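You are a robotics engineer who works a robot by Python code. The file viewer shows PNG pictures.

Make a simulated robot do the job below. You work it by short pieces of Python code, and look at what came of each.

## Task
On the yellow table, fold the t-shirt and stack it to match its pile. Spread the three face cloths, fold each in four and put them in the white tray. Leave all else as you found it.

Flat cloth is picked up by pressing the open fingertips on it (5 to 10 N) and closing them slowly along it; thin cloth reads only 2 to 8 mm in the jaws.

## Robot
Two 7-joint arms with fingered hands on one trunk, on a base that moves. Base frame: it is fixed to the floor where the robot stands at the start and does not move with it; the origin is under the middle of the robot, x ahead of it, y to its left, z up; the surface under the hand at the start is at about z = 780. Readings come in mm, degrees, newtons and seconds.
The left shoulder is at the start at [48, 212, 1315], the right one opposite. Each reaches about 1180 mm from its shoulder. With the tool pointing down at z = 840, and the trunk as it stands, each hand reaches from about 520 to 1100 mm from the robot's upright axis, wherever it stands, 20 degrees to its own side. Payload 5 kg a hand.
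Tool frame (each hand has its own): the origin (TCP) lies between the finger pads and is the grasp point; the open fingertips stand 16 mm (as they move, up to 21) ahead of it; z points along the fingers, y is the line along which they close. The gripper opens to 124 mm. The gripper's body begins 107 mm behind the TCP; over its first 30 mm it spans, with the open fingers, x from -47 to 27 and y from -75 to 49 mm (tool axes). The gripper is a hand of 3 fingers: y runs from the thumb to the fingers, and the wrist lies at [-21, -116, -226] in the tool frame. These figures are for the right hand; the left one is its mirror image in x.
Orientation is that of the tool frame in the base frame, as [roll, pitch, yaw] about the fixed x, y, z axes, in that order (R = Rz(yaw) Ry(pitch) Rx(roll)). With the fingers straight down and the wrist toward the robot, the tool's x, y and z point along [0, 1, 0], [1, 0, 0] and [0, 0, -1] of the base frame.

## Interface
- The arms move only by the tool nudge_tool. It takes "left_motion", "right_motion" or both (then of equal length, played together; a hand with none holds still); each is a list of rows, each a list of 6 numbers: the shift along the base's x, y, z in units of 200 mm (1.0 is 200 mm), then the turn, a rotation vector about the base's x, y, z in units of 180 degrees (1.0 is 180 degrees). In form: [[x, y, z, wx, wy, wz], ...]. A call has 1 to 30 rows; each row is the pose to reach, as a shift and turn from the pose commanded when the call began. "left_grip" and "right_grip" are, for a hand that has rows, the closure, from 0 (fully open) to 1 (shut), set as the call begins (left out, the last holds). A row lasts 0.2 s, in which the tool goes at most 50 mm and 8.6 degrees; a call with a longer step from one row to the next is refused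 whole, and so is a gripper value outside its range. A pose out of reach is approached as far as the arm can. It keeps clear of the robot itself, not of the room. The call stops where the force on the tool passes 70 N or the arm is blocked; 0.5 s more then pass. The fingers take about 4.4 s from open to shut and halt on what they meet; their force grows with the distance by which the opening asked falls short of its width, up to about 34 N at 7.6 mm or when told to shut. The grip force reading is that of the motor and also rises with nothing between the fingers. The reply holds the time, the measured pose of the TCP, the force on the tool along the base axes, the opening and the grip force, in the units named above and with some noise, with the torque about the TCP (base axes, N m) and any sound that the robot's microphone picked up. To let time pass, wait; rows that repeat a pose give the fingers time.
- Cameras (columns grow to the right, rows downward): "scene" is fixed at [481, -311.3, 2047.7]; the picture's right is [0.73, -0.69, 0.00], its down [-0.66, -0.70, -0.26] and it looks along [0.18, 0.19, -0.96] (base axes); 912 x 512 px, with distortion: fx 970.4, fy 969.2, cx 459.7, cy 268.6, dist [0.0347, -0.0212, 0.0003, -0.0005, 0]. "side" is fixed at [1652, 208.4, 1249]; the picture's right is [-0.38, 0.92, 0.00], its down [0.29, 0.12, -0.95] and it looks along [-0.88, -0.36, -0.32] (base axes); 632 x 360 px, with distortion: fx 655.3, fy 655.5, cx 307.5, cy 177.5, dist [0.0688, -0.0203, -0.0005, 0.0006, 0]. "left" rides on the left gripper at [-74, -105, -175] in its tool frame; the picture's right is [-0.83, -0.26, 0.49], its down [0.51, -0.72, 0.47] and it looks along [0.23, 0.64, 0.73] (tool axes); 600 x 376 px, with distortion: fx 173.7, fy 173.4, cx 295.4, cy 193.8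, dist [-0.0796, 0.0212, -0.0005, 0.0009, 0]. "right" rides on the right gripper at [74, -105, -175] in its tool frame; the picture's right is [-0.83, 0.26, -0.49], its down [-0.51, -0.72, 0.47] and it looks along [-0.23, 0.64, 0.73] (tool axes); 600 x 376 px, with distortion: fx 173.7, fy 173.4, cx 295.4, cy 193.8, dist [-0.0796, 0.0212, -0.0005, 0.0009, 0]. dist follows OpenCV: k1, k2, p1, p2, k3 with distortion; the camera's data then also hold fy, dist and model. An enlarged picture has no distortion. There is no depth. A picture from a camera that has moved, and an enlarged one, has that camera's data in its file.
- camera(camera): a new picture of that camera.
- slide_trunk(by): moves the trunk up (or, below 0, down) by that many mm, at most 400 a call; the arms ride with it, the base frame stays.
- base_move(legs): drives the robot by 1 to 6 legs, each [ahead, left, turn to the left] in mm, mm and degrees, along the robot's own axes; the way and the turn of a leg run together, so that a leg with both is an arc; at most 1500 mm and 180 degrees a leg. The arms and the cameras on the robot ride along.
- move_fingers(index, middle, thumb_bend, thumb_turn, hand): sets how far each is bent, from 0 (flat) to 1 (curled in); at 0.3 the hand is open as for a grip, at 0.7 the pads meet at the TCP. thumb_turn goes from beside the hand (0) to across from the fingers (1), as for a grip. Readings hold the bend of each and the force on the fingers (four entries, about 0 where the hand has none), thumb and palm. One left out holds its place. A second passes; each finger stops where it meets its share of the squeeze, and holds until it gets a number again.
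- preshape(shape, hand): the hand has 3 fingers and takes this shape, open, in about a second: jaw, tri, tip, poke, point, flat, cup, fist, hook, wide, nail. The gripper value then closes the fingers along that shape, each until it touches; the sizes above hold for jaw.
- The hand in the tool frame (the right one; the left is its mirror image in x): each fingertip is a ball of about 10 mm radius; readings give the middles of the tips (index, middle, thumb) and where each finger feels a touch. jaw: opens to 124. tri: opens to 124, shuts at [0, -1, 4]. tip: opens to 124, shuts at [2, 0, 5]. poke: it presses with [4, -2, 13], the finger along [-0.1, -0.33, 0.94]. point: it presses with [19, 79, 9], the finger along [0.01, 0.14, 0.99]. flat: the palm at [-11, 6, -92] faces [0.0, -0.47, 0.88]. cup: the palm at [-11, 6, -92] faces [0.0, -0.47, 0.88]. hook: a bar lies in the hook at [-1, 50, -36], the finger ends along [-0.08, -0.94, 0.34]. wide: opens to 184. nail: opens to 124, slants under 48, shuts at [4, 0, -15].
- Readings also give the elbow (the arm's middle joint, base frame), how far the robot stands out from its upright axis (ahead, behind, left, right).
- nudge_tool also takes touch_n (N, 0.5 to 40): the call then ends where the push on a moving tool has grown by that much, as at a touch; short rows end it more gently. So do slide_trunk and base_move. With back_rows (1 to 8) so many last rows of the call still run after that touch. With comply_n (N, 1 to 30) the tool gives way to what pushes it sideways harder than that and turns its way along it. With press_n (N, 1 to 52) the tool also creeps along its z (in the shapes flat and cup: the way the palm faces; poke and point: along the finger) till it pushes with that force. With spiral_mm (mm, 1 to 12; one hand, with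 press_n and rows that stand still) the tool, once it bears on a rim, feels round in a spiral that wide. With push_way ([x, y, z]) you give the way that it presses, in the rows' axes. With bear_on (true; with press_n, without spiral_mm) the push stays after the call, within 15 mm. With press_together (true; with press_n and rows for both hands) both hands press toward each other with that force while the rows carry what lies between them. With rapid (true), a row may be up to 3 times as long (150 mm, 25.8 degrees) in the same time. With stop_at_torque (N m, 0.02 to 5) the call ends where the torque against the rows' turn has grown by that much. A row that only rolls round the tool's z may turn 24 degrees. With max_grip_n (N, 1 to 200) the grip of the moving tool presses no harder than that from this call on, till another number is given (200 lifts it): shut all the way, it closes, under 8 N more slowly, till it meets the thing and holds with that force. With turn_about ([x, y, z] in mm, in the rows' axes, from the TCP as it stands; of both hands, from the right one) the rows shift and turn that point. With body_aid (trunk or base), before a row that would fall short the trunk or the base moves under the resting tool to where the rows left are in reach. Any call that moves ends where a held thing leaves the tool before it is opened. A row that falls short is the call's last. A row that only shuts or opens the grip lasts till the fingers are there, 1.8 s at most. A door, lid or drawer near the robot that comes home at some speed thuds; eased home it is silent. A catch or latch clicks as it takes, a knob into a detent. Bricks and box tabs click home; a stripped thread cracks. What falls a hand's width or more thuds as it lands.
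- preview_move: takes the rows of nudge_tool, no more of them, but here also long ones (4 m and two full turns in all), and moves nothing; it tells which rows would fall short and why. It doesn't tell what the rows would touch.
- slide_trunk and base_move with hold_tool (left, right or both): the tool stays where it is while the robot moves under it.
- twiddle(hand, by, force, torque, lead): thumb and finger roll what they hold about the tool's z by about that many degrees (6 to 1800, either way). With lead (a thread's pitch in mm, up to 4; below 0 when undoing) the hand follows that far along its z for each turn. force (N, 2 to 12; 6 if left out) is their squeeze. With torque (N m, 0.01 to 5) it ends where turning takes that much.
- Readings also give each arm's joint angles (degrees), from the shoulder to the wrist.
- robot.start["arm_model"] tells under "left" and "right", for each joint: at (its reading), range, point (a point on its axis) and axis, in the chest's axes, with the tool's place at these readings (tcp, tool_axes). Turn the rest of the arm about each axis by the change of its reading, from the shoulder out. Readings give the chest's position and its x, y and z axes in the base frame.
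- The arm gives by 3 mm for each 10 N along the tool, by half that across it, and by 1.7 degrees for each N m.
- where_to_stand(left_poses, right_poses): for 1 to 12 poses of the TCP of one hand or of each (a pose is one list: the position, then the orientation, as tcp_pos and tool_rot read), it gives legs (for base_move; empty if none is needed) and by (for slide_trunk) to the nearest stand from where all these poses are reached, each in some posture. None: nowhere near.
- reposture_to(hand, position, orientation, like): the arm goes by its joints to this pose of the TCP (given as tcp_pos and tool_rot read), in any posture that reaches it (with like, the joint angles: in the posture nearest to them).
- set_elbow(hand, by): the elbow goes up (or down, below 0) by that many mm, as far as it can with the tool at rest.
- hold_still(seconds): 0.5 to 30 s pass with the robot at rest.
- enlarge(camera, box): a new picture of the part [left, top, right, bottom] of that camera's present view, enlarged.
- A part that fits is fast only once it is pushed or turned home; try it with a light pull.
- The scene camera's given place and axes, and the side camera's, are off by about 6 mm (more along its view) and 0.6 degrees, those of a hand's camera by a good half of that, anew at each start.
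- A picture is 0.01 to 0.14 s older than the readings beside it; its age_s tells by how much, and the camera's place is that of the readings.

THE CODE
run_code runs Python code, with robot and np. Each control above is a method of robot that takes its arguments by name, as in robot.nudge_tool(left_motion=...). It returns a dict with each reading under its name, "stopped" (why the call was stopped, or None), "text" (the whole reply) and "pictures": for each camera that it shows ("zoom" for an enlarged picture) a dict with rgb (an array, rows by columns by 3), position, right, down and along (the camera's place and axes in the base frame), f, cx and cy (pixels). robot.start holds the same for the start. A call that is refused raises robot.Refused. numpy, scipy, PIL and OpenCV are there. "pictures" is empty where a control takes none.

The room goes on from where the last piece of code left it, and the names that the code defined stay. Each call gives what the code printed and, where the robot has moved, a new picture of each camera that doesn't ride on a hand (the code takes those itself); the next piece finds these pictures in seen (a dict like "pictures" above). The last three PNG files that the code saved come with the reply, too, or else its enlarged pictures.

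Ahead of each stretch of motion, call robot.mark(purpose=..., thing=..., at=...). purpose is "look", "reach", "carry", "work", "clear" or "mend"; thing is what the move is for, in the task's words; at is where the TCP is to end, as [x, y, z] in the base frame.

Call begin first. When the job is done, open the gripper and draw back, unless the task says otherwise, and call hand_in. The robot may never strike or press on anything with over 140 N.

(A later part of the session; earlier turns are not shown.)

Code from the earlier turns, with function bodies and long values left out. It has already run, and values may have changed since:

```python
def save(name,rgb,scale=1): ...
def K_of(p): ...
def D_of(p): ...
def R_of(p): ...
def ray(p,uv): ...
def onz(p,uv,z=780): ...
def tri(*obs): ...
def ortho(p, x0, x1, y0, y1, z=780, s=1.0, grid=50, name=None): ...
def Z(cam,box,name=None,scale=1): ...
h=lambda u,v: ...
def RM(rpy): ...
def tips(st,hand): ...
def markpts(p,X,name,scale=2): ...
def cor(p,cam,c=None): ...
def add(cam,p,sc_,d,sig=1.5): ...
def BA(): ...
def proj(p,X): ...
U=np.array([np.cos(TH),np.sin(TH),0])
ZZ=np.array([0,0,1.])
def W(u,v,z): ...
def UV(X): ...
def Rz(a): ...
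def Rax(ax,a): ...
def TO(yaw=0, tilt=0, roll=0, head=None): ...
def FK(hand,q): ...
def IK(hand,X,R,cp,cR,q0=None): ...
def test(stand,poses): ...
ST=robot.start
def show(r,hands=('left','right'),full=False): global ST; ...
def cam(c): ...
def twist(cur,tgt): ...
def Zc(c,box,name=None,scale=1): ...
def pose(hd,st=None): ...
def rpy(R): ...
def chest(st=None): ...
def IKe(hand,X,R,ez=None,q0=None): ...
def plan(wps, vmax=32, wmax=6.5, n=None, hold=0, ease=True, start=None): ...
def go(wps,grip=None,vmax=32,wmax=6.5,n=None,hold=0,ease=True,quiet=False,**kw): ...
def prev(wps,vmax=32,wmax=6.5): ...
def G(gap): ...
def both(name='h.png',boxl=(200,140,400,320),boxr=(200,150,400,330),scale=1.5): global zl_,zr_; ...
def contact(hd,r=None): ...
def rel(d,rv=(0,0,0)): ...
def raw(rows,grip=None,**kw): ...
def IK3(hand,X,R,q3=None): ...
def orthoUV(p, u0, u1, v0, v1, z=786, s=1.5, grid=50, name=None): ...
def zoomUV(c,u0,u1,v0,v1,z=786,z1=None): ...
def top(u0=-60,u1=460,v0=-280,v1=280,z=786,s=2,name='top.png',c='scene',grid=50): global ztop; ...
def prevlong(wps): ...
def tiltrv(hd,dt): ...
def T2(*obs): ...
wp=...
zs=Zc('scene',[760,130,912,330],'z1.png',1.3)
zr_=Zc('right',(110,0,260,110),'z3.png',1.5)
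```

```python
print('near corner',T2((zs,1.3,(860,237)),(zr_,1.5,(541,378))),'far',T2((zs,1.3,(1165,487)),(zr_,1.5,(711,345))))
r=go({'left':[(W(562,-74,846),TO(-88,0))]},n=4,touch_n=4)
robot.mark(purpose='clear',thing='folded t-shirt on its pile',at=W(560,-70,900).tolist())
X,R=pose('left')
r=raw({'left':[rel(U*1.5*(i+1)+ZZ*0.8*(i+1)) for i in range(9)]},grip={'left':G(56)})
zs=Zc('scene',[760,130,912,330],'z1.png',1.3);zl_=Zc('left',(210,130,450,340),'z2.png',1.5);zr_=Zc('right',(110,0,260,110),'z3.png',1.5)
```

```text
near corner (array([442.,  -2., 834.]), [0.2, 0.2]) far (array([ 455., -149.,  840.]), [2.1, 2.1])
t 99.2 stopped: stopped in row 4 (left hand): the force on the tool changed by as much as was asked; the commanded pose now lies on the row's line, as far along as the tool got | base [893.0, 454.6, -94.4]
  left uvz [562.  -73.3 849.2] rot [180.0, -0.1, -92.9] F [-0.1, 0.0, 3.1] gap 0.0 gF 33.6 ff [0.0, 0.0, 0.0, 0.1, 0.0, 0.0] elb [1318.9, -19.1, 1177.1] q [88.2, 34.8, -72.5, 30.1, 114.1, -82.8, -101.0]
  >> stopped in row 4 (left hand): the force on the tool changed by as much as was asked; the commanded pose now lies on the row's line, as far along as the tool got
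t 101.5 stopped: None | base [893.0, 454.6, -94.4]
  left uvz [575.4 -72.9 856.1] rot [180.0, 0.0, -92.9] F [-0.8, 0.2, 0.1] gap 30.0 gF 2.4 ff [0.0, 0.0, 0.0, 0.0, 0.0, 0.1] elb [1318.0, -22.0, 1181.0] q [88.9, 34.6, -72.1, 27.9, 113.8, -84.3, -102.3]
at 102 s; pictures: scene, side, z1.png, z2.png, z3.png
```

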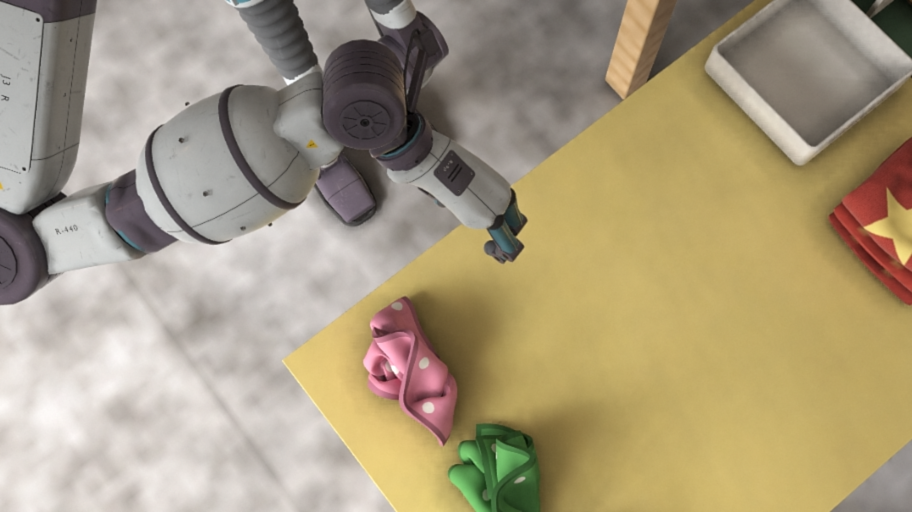

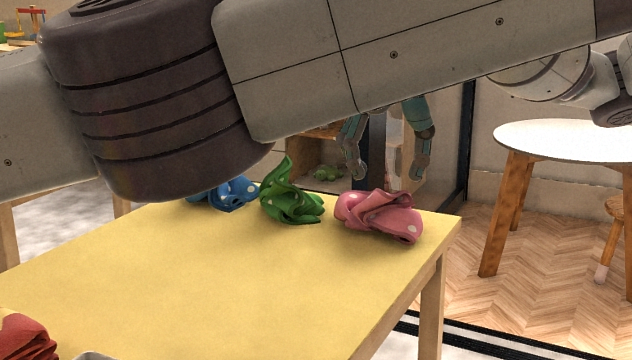

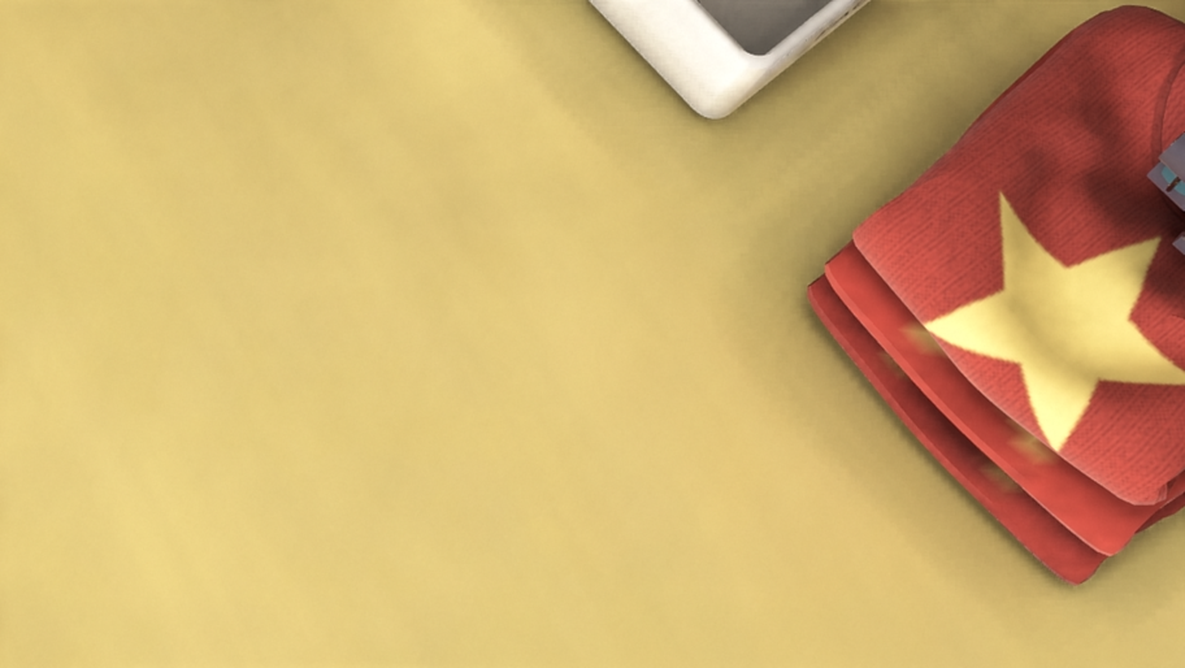

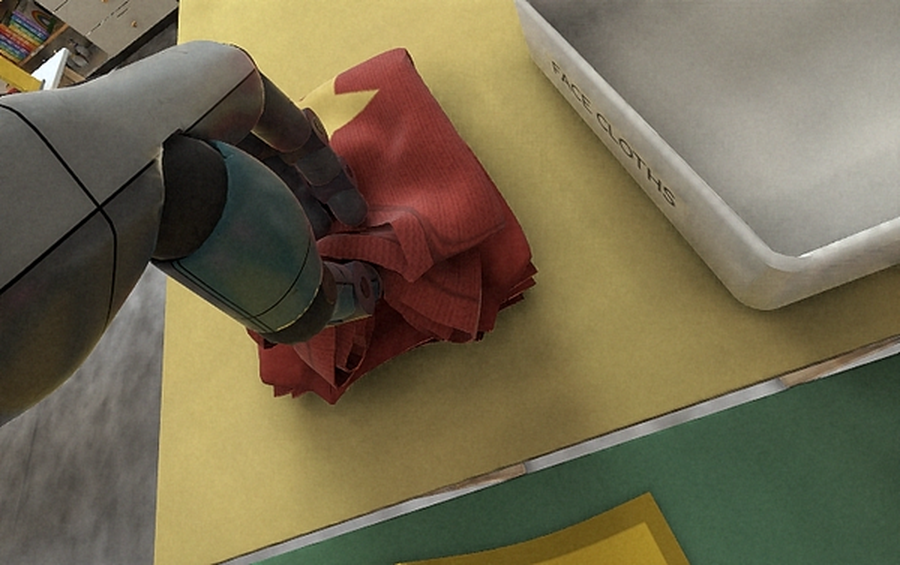

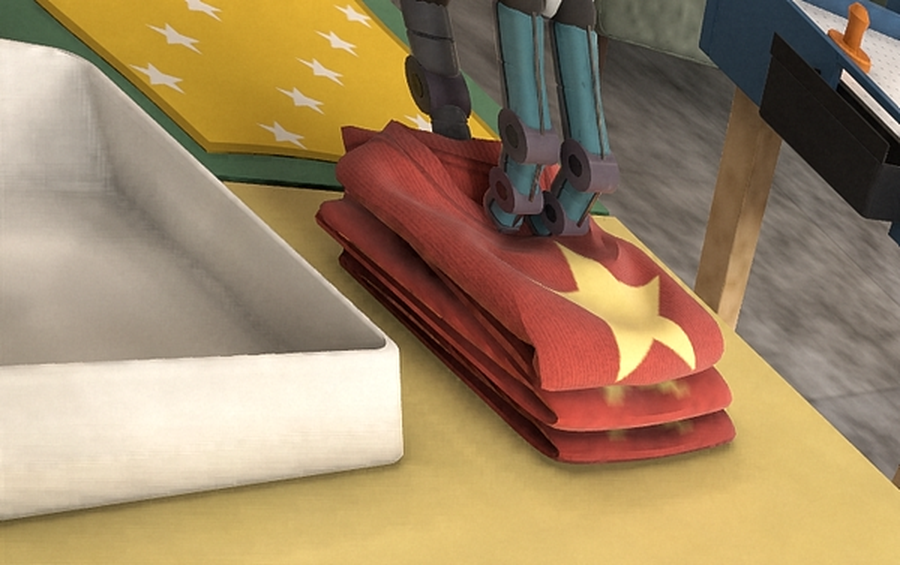

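```python
r=go({'left':[(W(580,-72,880),TO(-88,-2)),(W(572,-66,925),TO(-86,-4))]},vmax=12)
zs=Zc('scene',[760,130,912,330],'z1.png',1.3);zl_=Zc('left',(230,170,420,330),'z2.png',1.8);zr_=Zc('right',(130,10,250,110),'z3.png',1.8)
```

```text
t 103.5 stopped: None | base [893.0, 454.6, -94.4]
  left uvz [571.8 -66.2 924.4] rot [-175.8, -0.1, -91.1] F [-0.5, 0.3, -0.3] gap 55.6 gF 0.1 ff [0.0, 0.0, 0.0, 0.0, 0.1, 0.0] elb [1371.9, 1.9, 1212.1] q [92.1, 42.2, -74.1, 44.9, 111.1, -82.1, -89.2]
at 104 s; pictures: scene, side, z1.png, z2.png, z3.png
```

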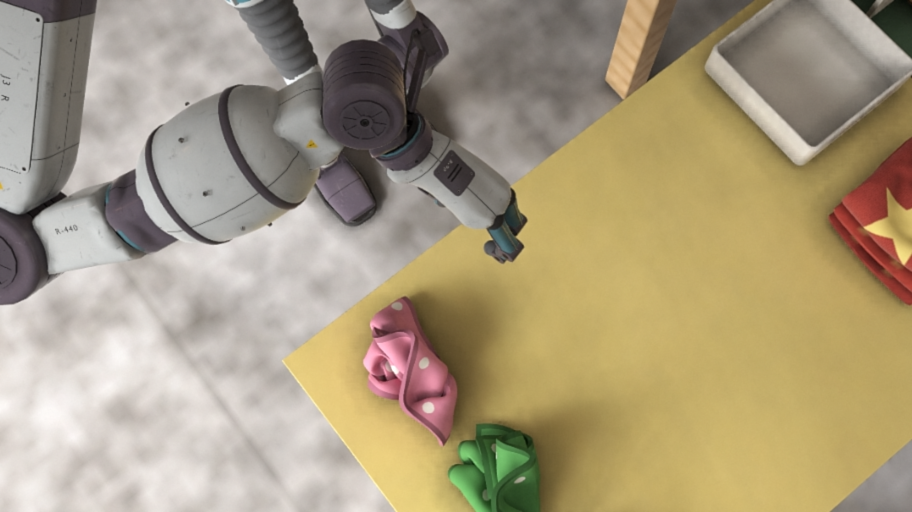

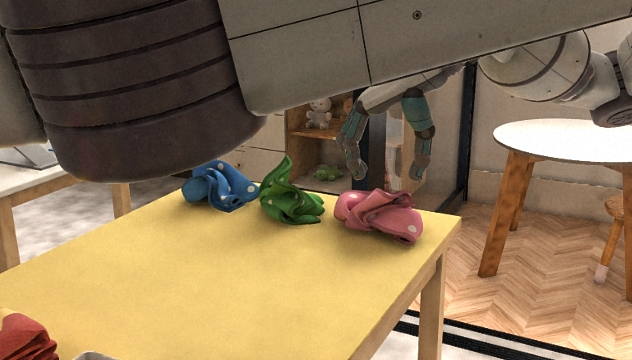

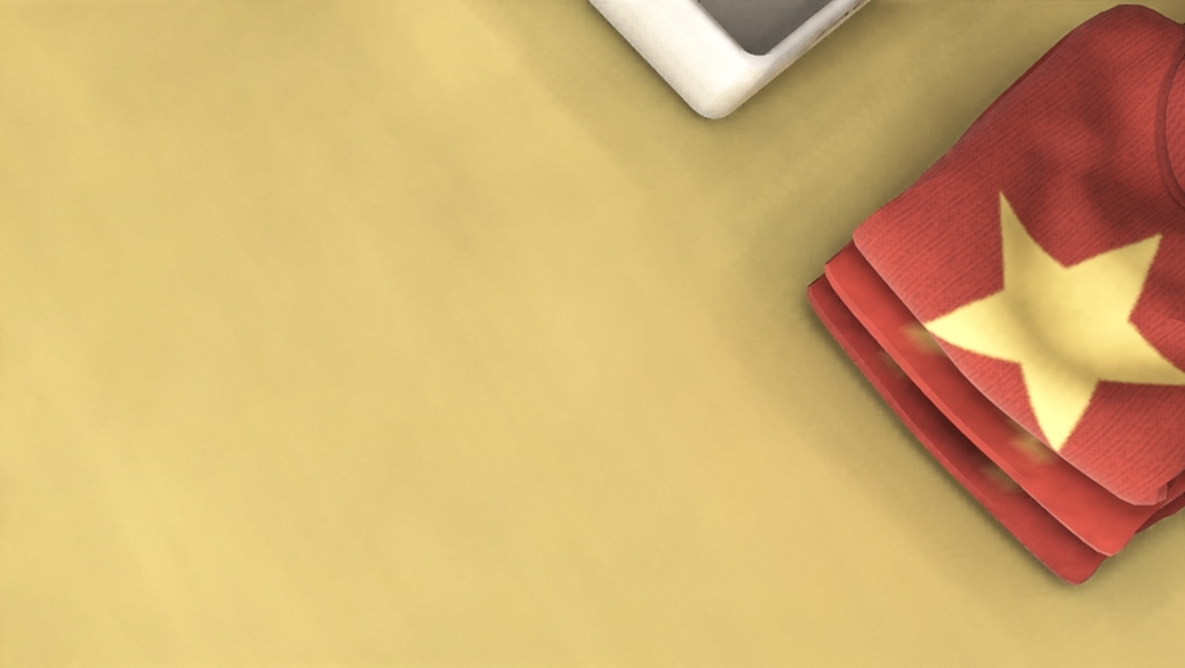

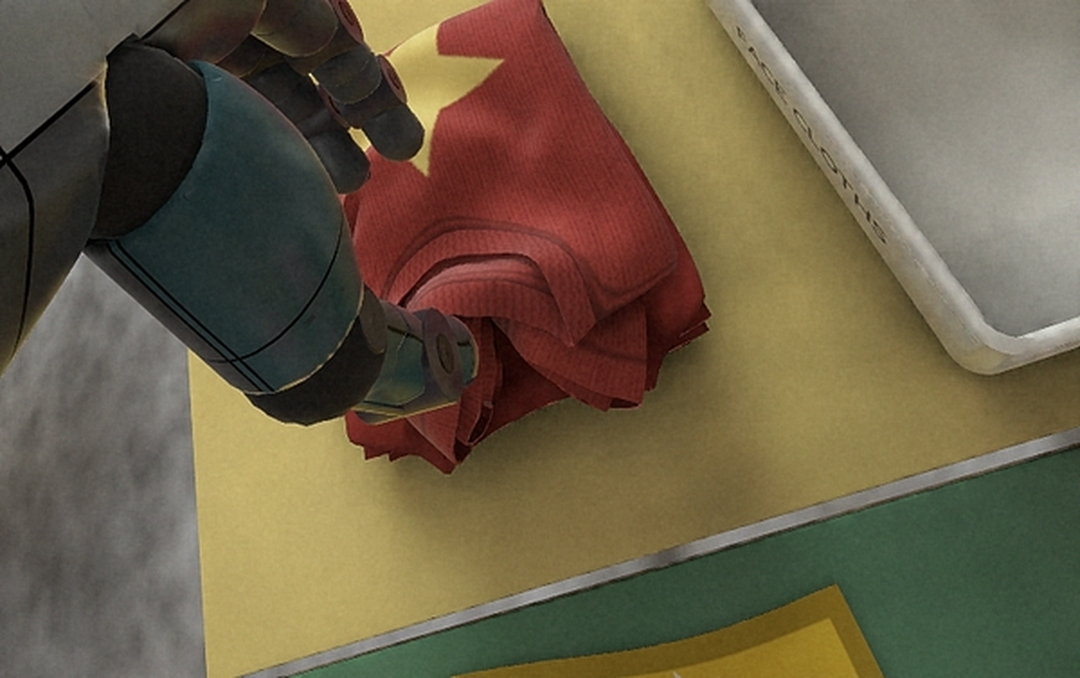

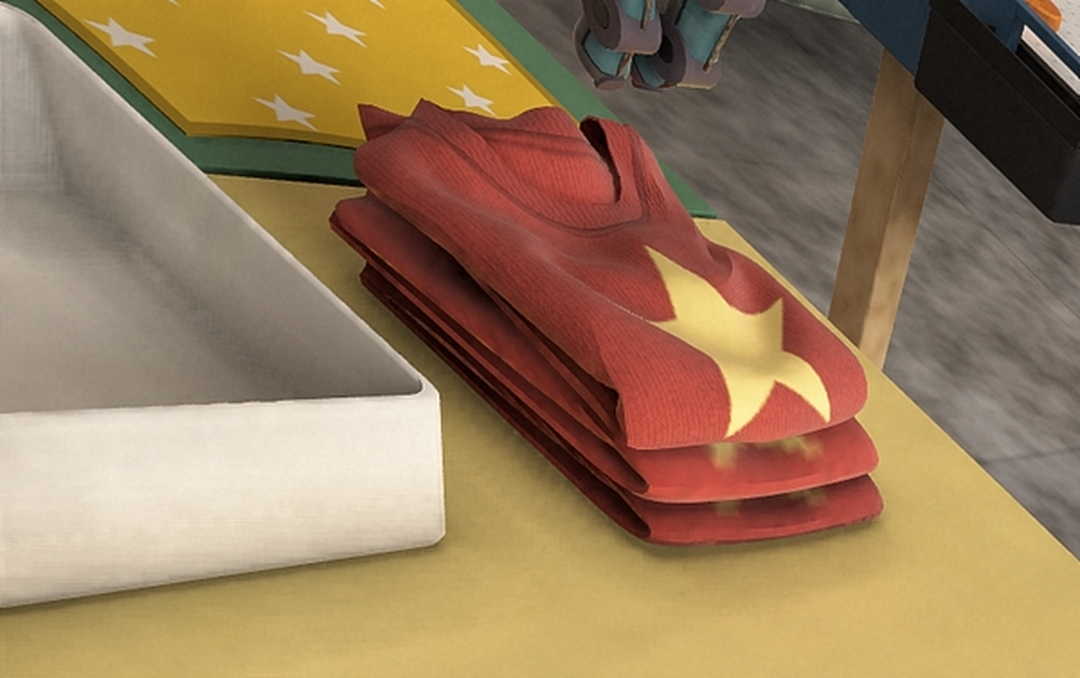

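```python
def OZ(p,s,uv,z): return UV(onz(p,((uv[0]+.5)/s-.5,(uv[1]+.5)/s-.5),z)).round(0)
print('near collar tip',T2((zl_,1.8,(573,345)),(zr_,1.8,(422,100))))
print('near hem corner',T2((zl_,1.8,(642,404)),(zr_,1.8,(359,106))))
print('star top',T2((zl_,1.8,(427,176)),(zr_,1.8,(645,246)),(zs,1.3,(1160,235))))
print('star near side',T2((zl_,1.8,(503,60)),(zr_,1.8,(648,322)),(zs,1.3,(1000,191))))
print('star low tips',T2((zr_,1.8,(726,436)),(zs,1.3,(925,327))),T2((zr_,1.8,(829,423)),(zs,1.3,(1058,451))))
for z in (820,835,850): print(z,[OZ(zl_,1.8,uv,z) for uv in ((642,404),(605,408),(450,470),(490,430),(680,262),(500,320))])
a=[orthoUV(p,400,640,-190,30,z=845,s=2.5,grid=20) for p in (zs,zl_)];save('o1.png',np.hstack(a))
Z('left',(270,225,350,300),'z1.png',2);Z('side',(0,280,140,360),'z2.png',1.5);
```

```text
near collar tip (array([609., -43., 855.]), [3.0, 3.0])
near hem corner (array([632., -32., 838.]), [3.6, 3.6])
star top (array([520., -76., 857.]), [2.8, 3.5, 1.3])
star near side (array([480., -28., 857.]), [7.0, 12.1, 6.6])
star low tips (array([433., -45., 837.]), [0.7, 0.7]) (array([ 436., -113.,  838.]), [1.4, 1.4])
820 [array([631., -32., 820.]), array([628., -46., 820.]), array([ 630., -116.,  820.]), array([621., -94., 820.]), array([589.,   4., 820.]), array([582., -75., 820.])]
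835 [array([633., -30., 835.]), array([630., -43., 835.]), array([ 632., -109.,  835.]), array([623., -88., 835.]), array([593.,   4., 835.]), array([586., -70., 835.])]
850 [array([635., -27., 850.]), array([632., -39., 850.]), array([ 633., -102.,  850.]), array([626., -82., 850.]), array([597.,   5., 850.]), array([591., -66., 850.])]
at 104 s; pictures: o1.png, z1.png, z2.png
```

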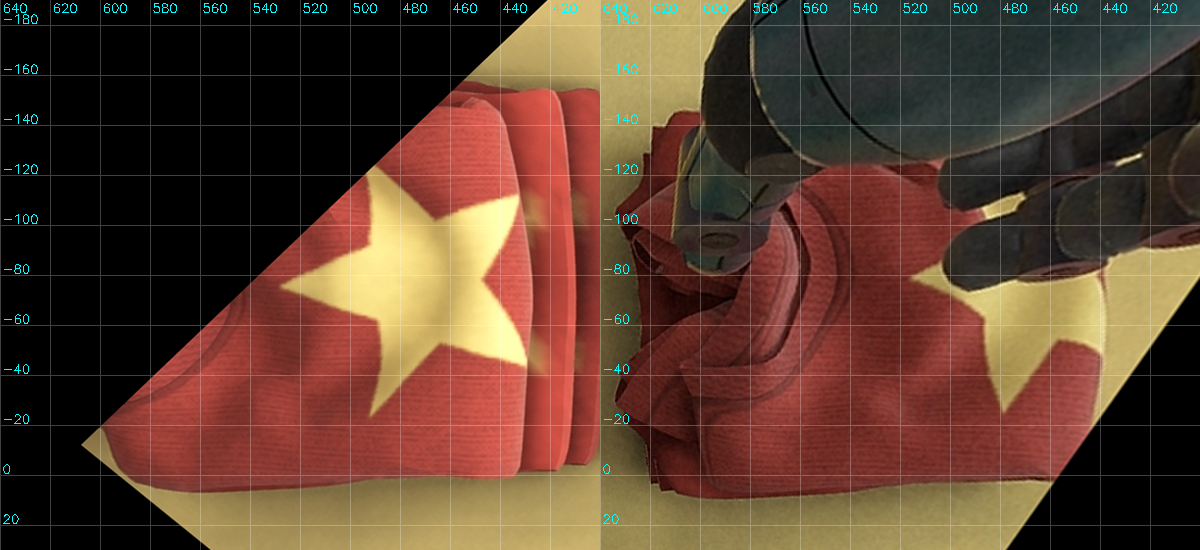

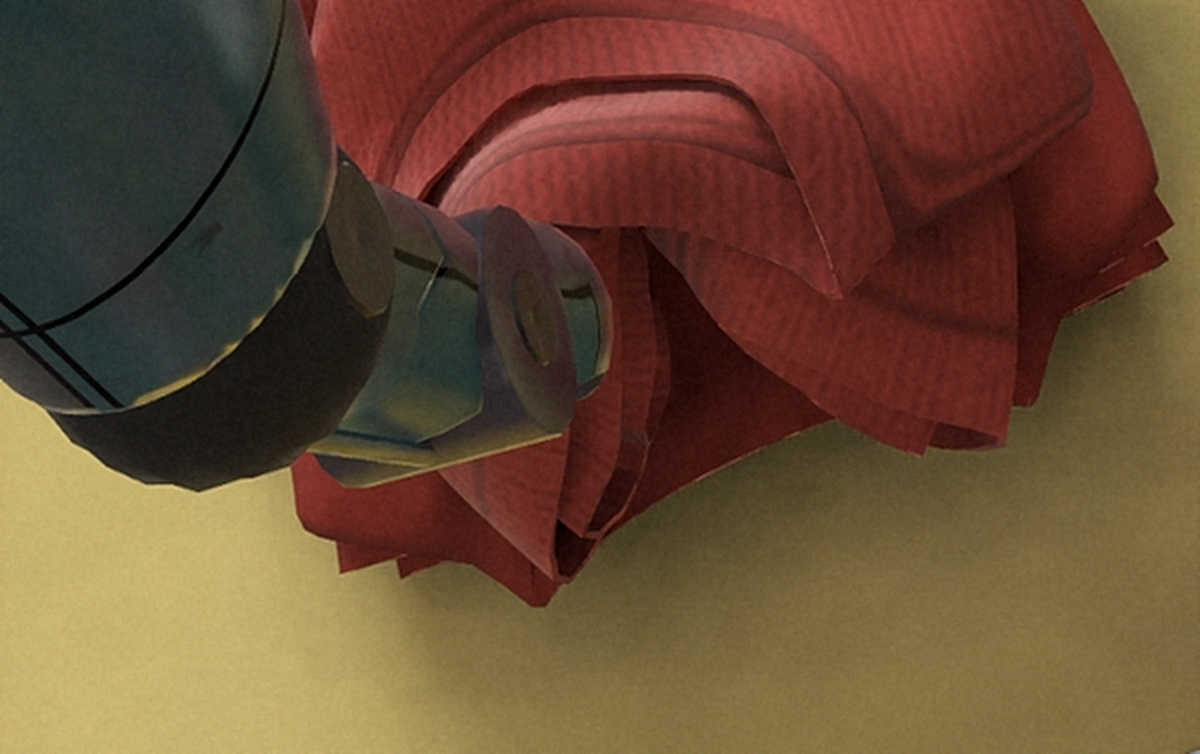

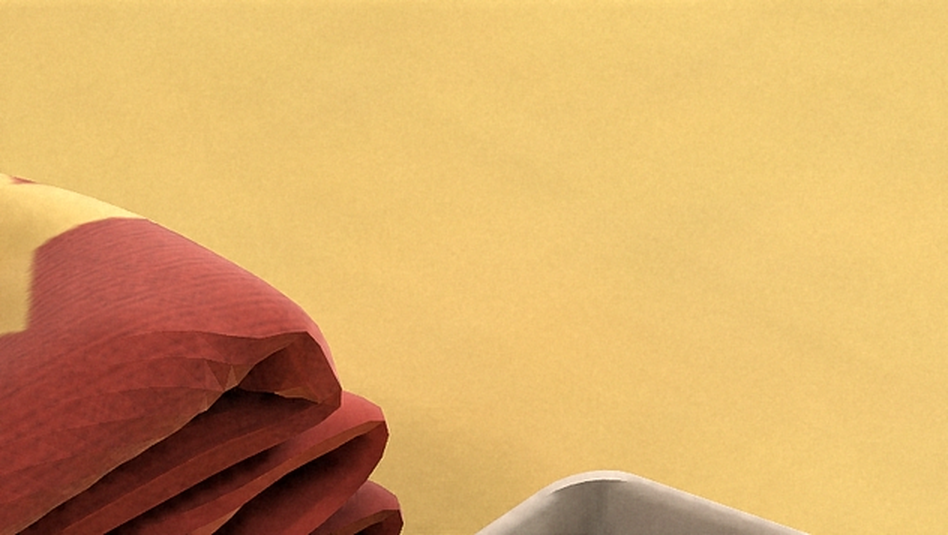

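```python
robot.mark(purpose='mend',thing='t-shirt on its pile: spread the bunched hem end',at=W(614,-73,838).tolist())
r=go({'left':[(W(600,-70,915),TO(-40,0)),(W(614,-72,885),TO(0,2))]},grip={'left':G(22)})
zl_=Zc('left',(230,170,400,310),'z2.png',1.8);zr_=Zc('right',(130,10,250,110),'z3.png',1.8)
markpts(zl_,[W(614,-72+21,840),W(606,-72-21,840),W(630,-72-21,840)],'z2.png',1.8)
```

```text
t 107.2 stopped: None | base [893.0, 454.6, -94.4]
  left uvz [614.7 -72.  884.7] rot [177.8, 0.1, -5.0] F [-0.3, 0.0, -0.2] gap 20.8 gF 0.0 ff [0.0, 0.1, 0.1, 0.1, 0.0, 0.0] elb [1477.9, 101.9, 1218.0] q [87.7, 59.5, -83.4, 78.9, 62.7, -39.9, 29.7]
at 107 s; pictures: scene, side, z3.png, z2.png
```

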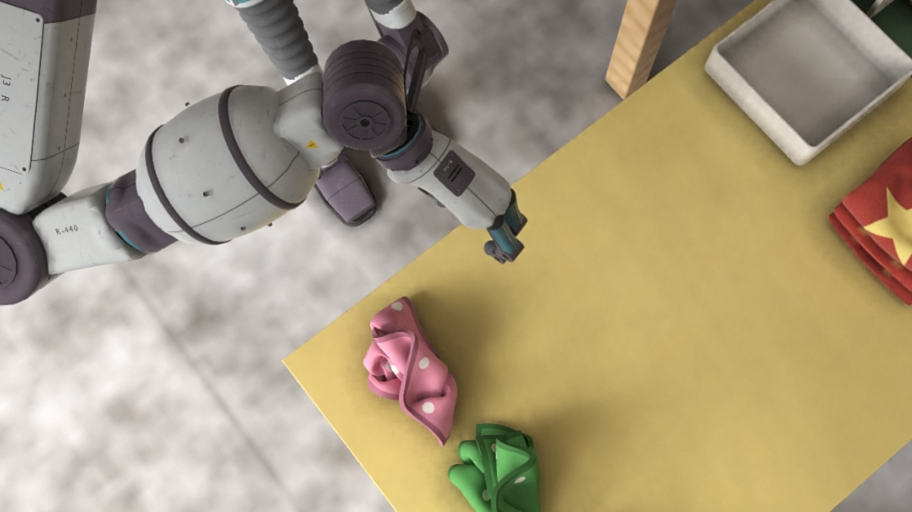

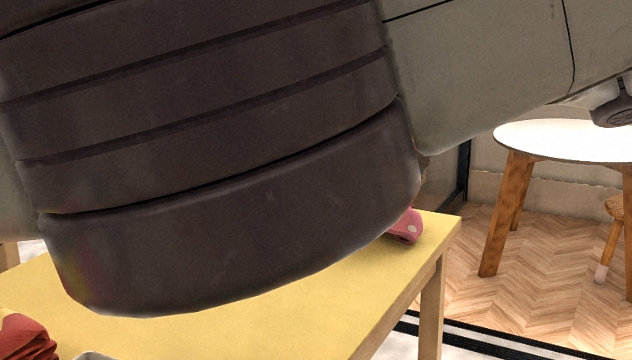

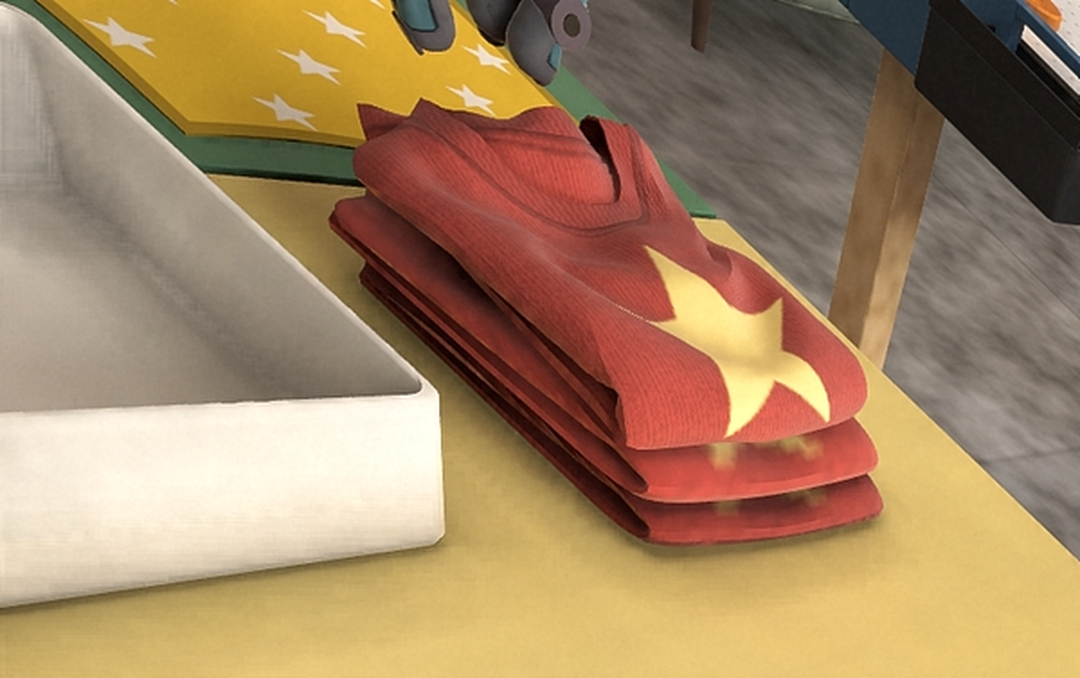

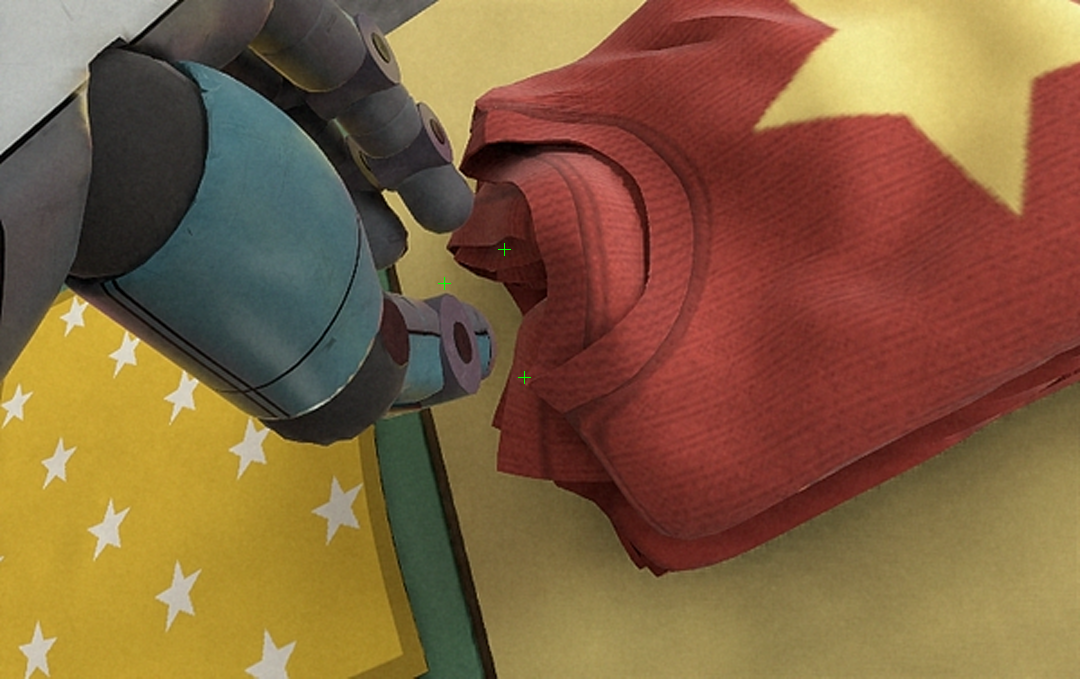

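```python
r=go({'left':[(W(611,-74,862),TO(0,2)),(W(610,-74,838),TO(0,2))]},n=10,touch_n=2.5)
print(contact('left'))
zl_=Zc('left',(230,170,400,310),'z2.png',1.8);zr_=Zc('right',(130,10,250,110),'z3.png',1.8)
```

```text
t 109.9 stopped: stopped in row 10 (left hand): the force on the tool changed by as much as was asked; the commanded pose now lies on the row's line, as far along as the tool got | base [893.0, 454.6, -94.4]
  left uvz [610.1 -74.7 844.3] rot [177.8, 0.0, -5.1] F [-0.2, -0.2, 1.3] gap 22.0 gF 0.1 ff [0.0, 0.0, 0.1, 0.1, 0.1, 0.0] elb [1467.8, 93.9, 1201.9] q [85.4, 57.5, -84.6, 76.0, 61.3, -36.7, 30.7]
  >> stopped in row 10 (left hand): the force on the tool changed by as much as was asked; the commanded pose now lies on the row's line, as far along as the tool got
None
at 110 s; pictures: scene, side, z2.png, z3.png
```

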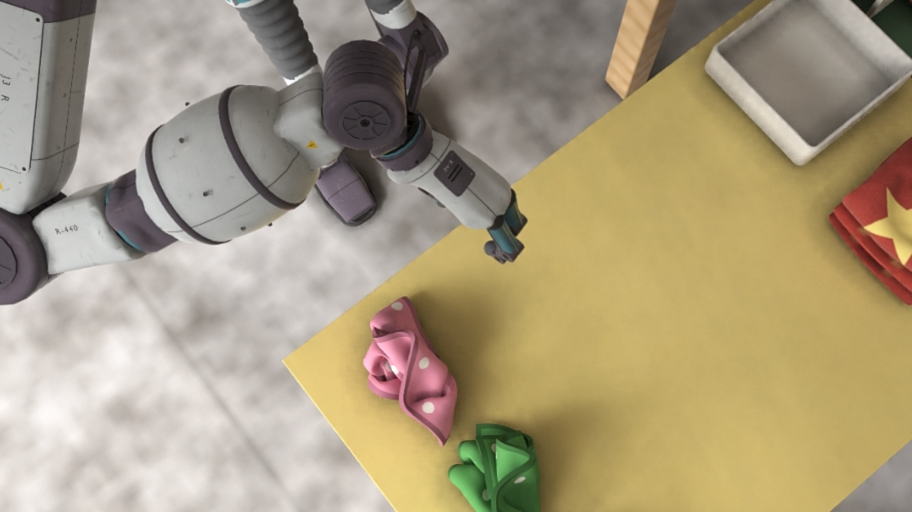

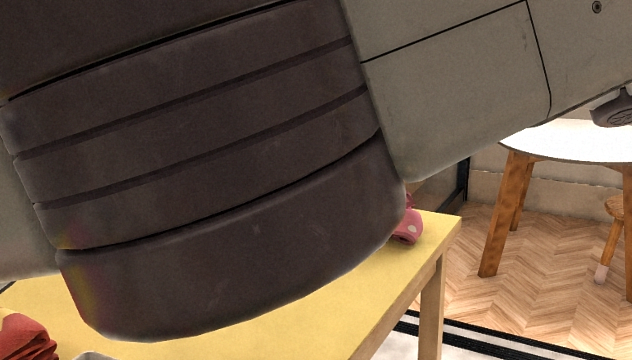

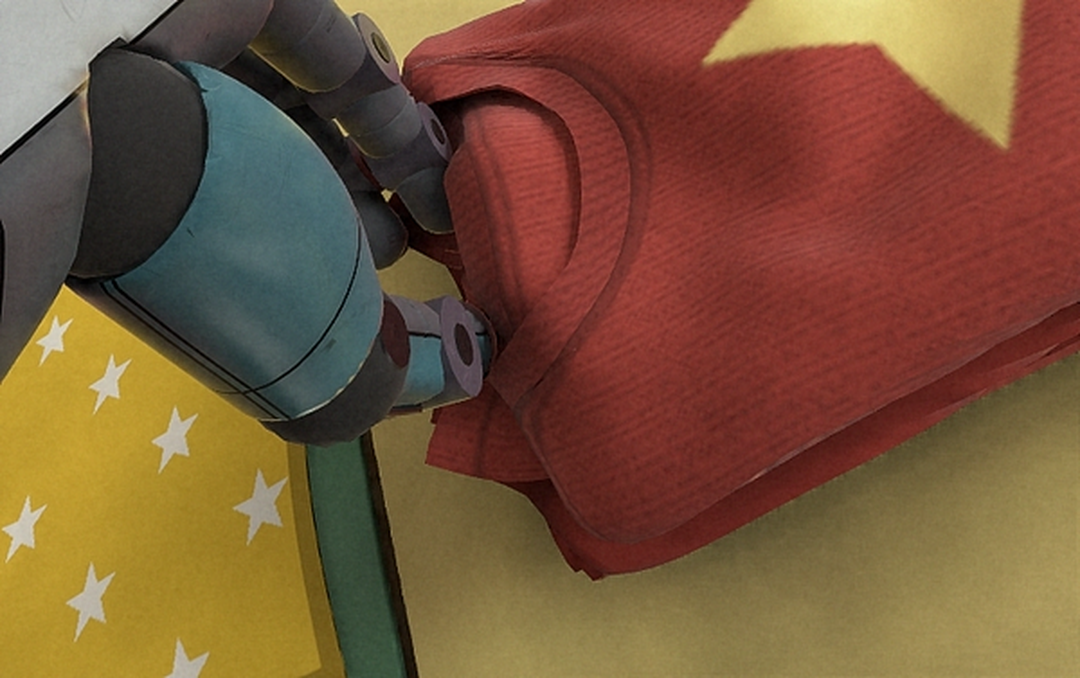

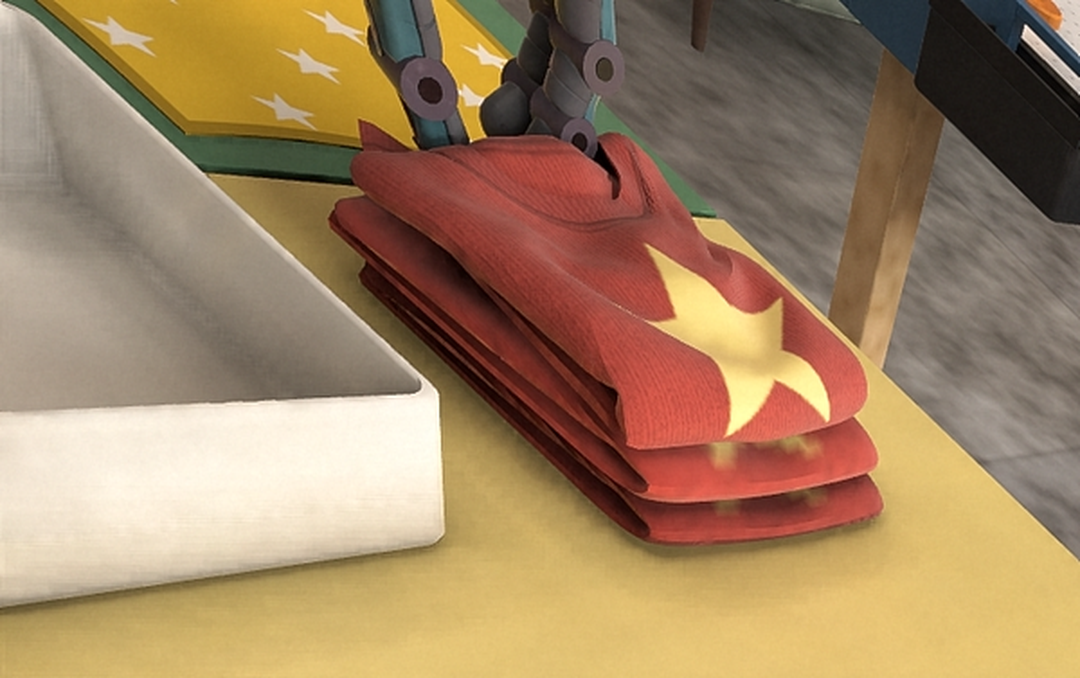

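```python
r=raw({'left':[rel(-ZZ*min(2,0.4*(i+1))) for i in range(12)]},grip={'left':G(84)})
print(contact('left'))
zl_=Zc('left',(220,150,420,330),'z2.png',1.8);zr_=Zc('right',(130,10,250,110),'z3.png',1.8)
```

```text
t 113.4 stopped: None | base [893.0, 454.6, -94.4]
  left uvz [610.  -74.5 842.5] rot [177.9, 0.0, -5.1] F [-0.5, 0.3, 1.0] gap 59.2 gF 0.8 ff [0.1, 0.0, 0.0, 0.0, 0.0, 0.0] elb [1466.8, 93.9, 1201.1] q [85.3, 57.4, -84.6, 75.8, 61.3, -36.5, 30.7]
None
at 114 s; pictures: scene, side, z2.png, z3.png
```

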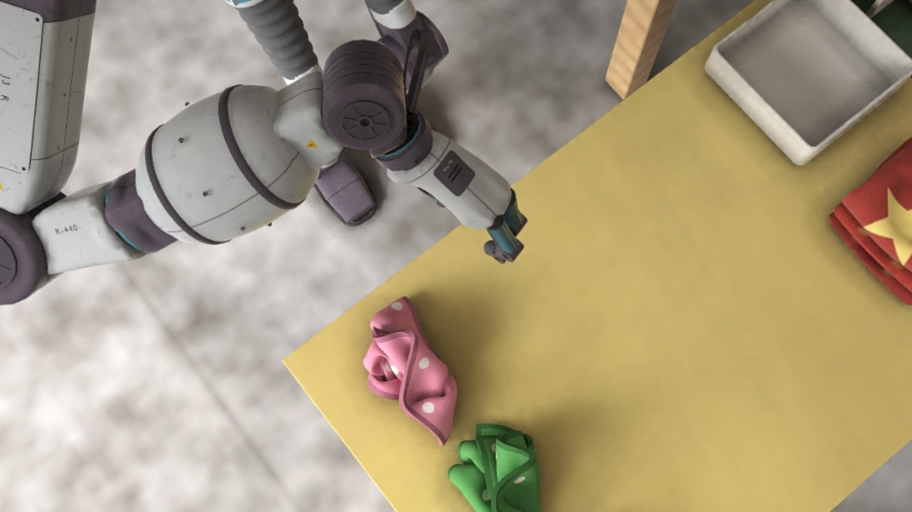

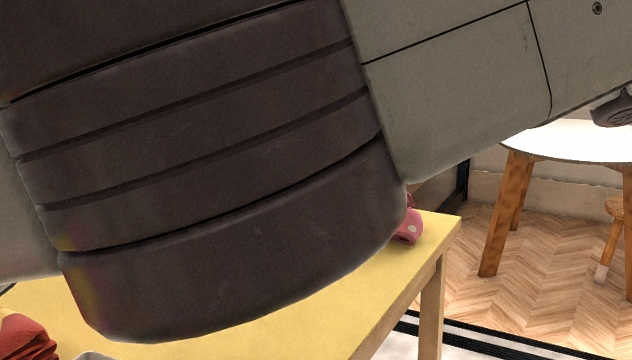

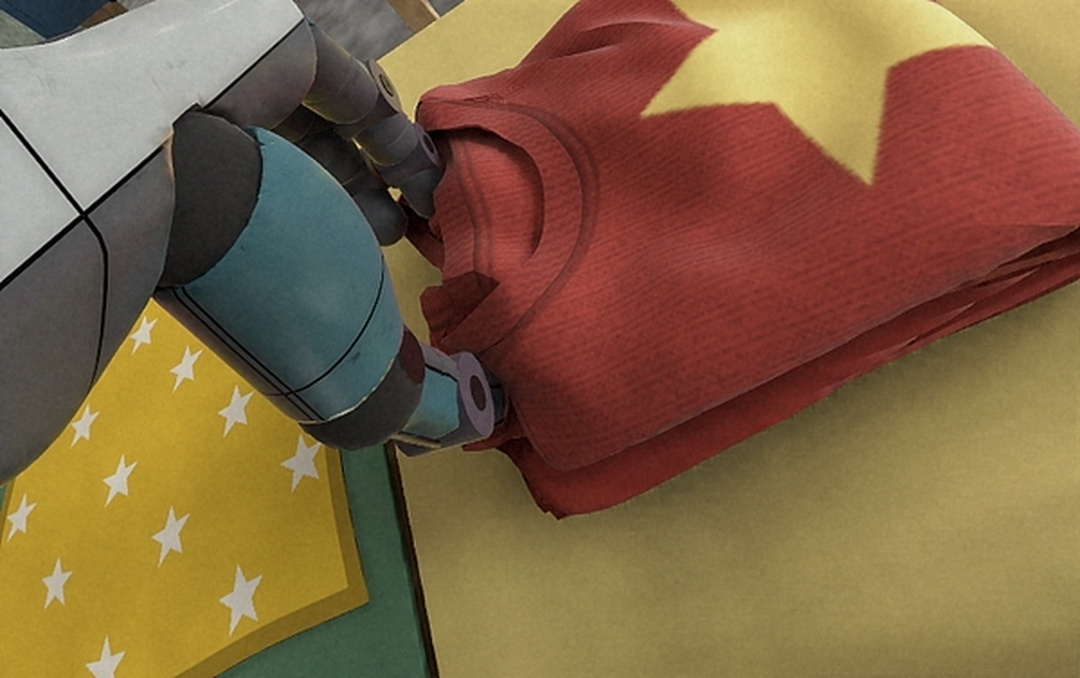

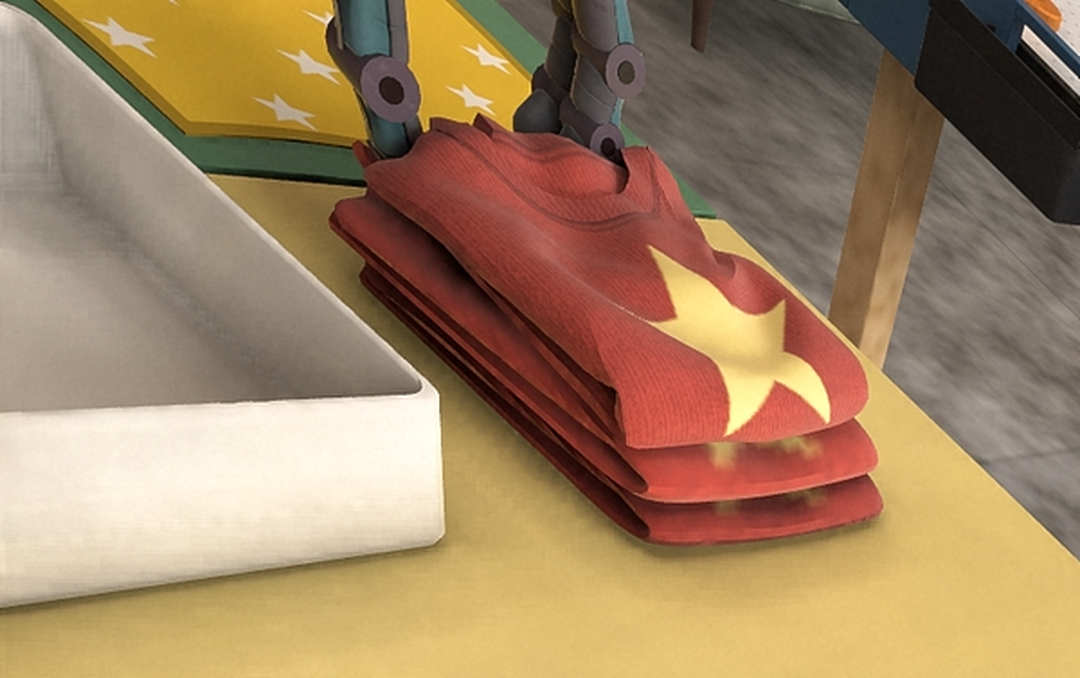

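```python
print(UV(tips(ST,'left')),ST['left_bend']);print(ST['text'][:900])
Z('left',(265,200,345,290),'z1.png',2);Z('right',(160,15,215,55),'z2.png',2);
```

```text
[[ 601.4 -110.6  838.7]
 [ 625.7 -111.9  838.5]
 [ 610.2  -33.   837.6]] [0.52, 0.52, 0.52, 1.0]
clock: 113.4
left_tcp_pos: [1299.1, -426.3, 842.5]
left_tool_rot: [177.9, 0.0, -5.1]
left_force: [-0.5, 0.3, 1.0]
left_mean force: [-0.56, 0.34, 0.97]
left_moment: [-0.02, -0.07, 0.06]
left_finger_gap: 59.2
left_gripper_force: 0.8
left_shape: jaw
left_bend: [0.52, 0.52, 0.52, 1.0]
left_finger forces: [0.1, 0.0, 0.0, 0.0, 0.0, 0.0]
left_fingertips: [[-8.5, 36.0, 5.1], [15.8, 37.2, 5.4], [0.1, -41.6, 3.4]]
left_joint angles: [85.3, 57.4, -84.6, 75.8, 61.3, -36.5, 30.7]
left_elbow: [1466.8, 93.9, 1201.1]
right_tcp_pos: [740.8, -41.8, 950.1]
right_tool_rot: [179.8, -0.2, 10.0]
right_force: [-0.1, 0.0, 0.2]
right_mean force: [-0.15, -0.02, 0.28]
right_moment: [0.0, 0.0, 0.0]
right_finger_gap: 62.4
right_gripper_force: 0.2
right_shape: jaw
right_bend: [0.5, 0.5, 0.5, 1.0]
right_finger forces: [0.0, 0.0, 0.1, 0.1, 0.1, 0.1]
right_fingertips: [[7.9, 41.2, 4.9], [-16.3, 40.8, 4.6], [0.7, -42.5, 3
at 114 s; pictures: z1.png, z2.png
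```

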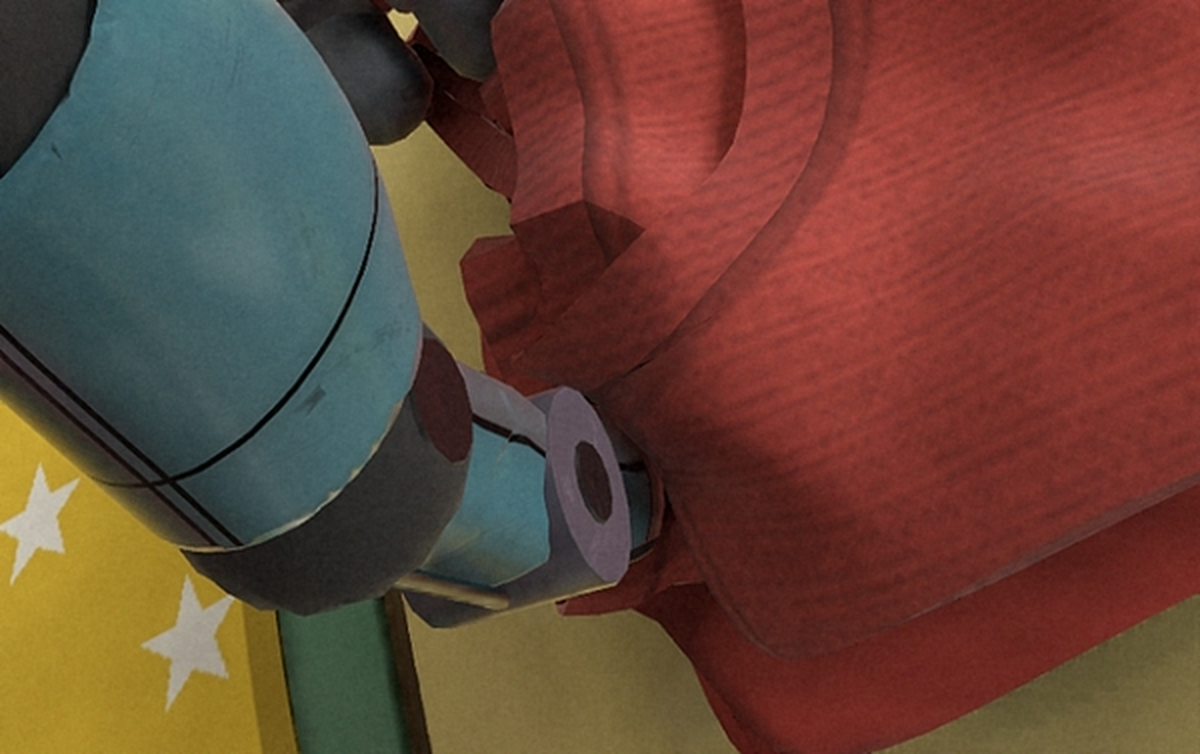

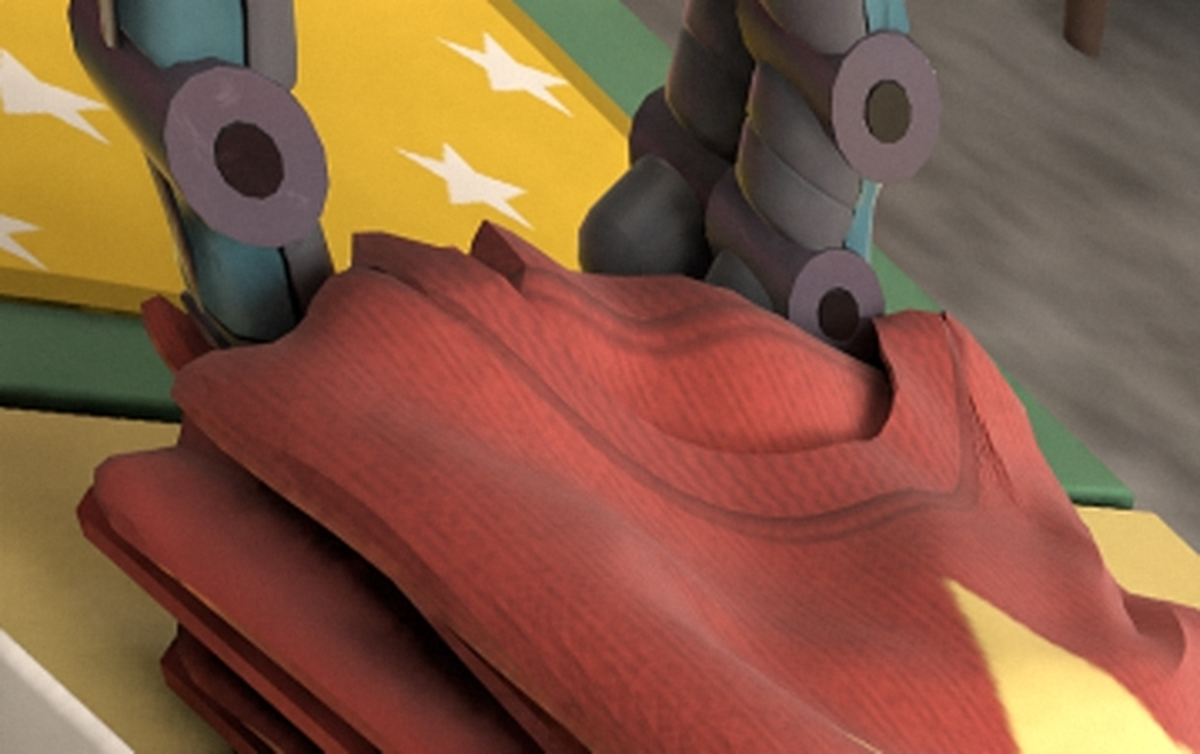

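```python
r=go({'left':[(W(609,-79,849),TO(0,-7)),(W(606,-92,850),TO(0,-10))]},n=7)
print(UV(tips(ST,'left')))
zl_=Zc('left',(220,150,420,330),'z2.png',1.8);zr_=Zc('right',(130,10,250,110),'z3.png',1.8)
```

```text
t 115.3 stopped: None | base [893.0, 454.6, -94.4]
  left uvz [605.7 -92.  849.1] rot [-169.7, 0.1, -4.7] F [-0.3, 0.8, 0.2] gap 56.8 gF 0.8 ff [0.0, 0.1, 0.1, 0.0, 0.0, 0.0] elb [1421.9, 45.0, 1204.0] q [89.3, 49.8, -84.1, 63.6, 74.8, -50.1, 17.4]
[[ 597.8 -126.2  839.2]
 [ 621.4 -127.8  837.7]
 [ 605.8  -52.2  853.4]]
at 115 s; pictures: scene, side, z2.png, z3.png
```

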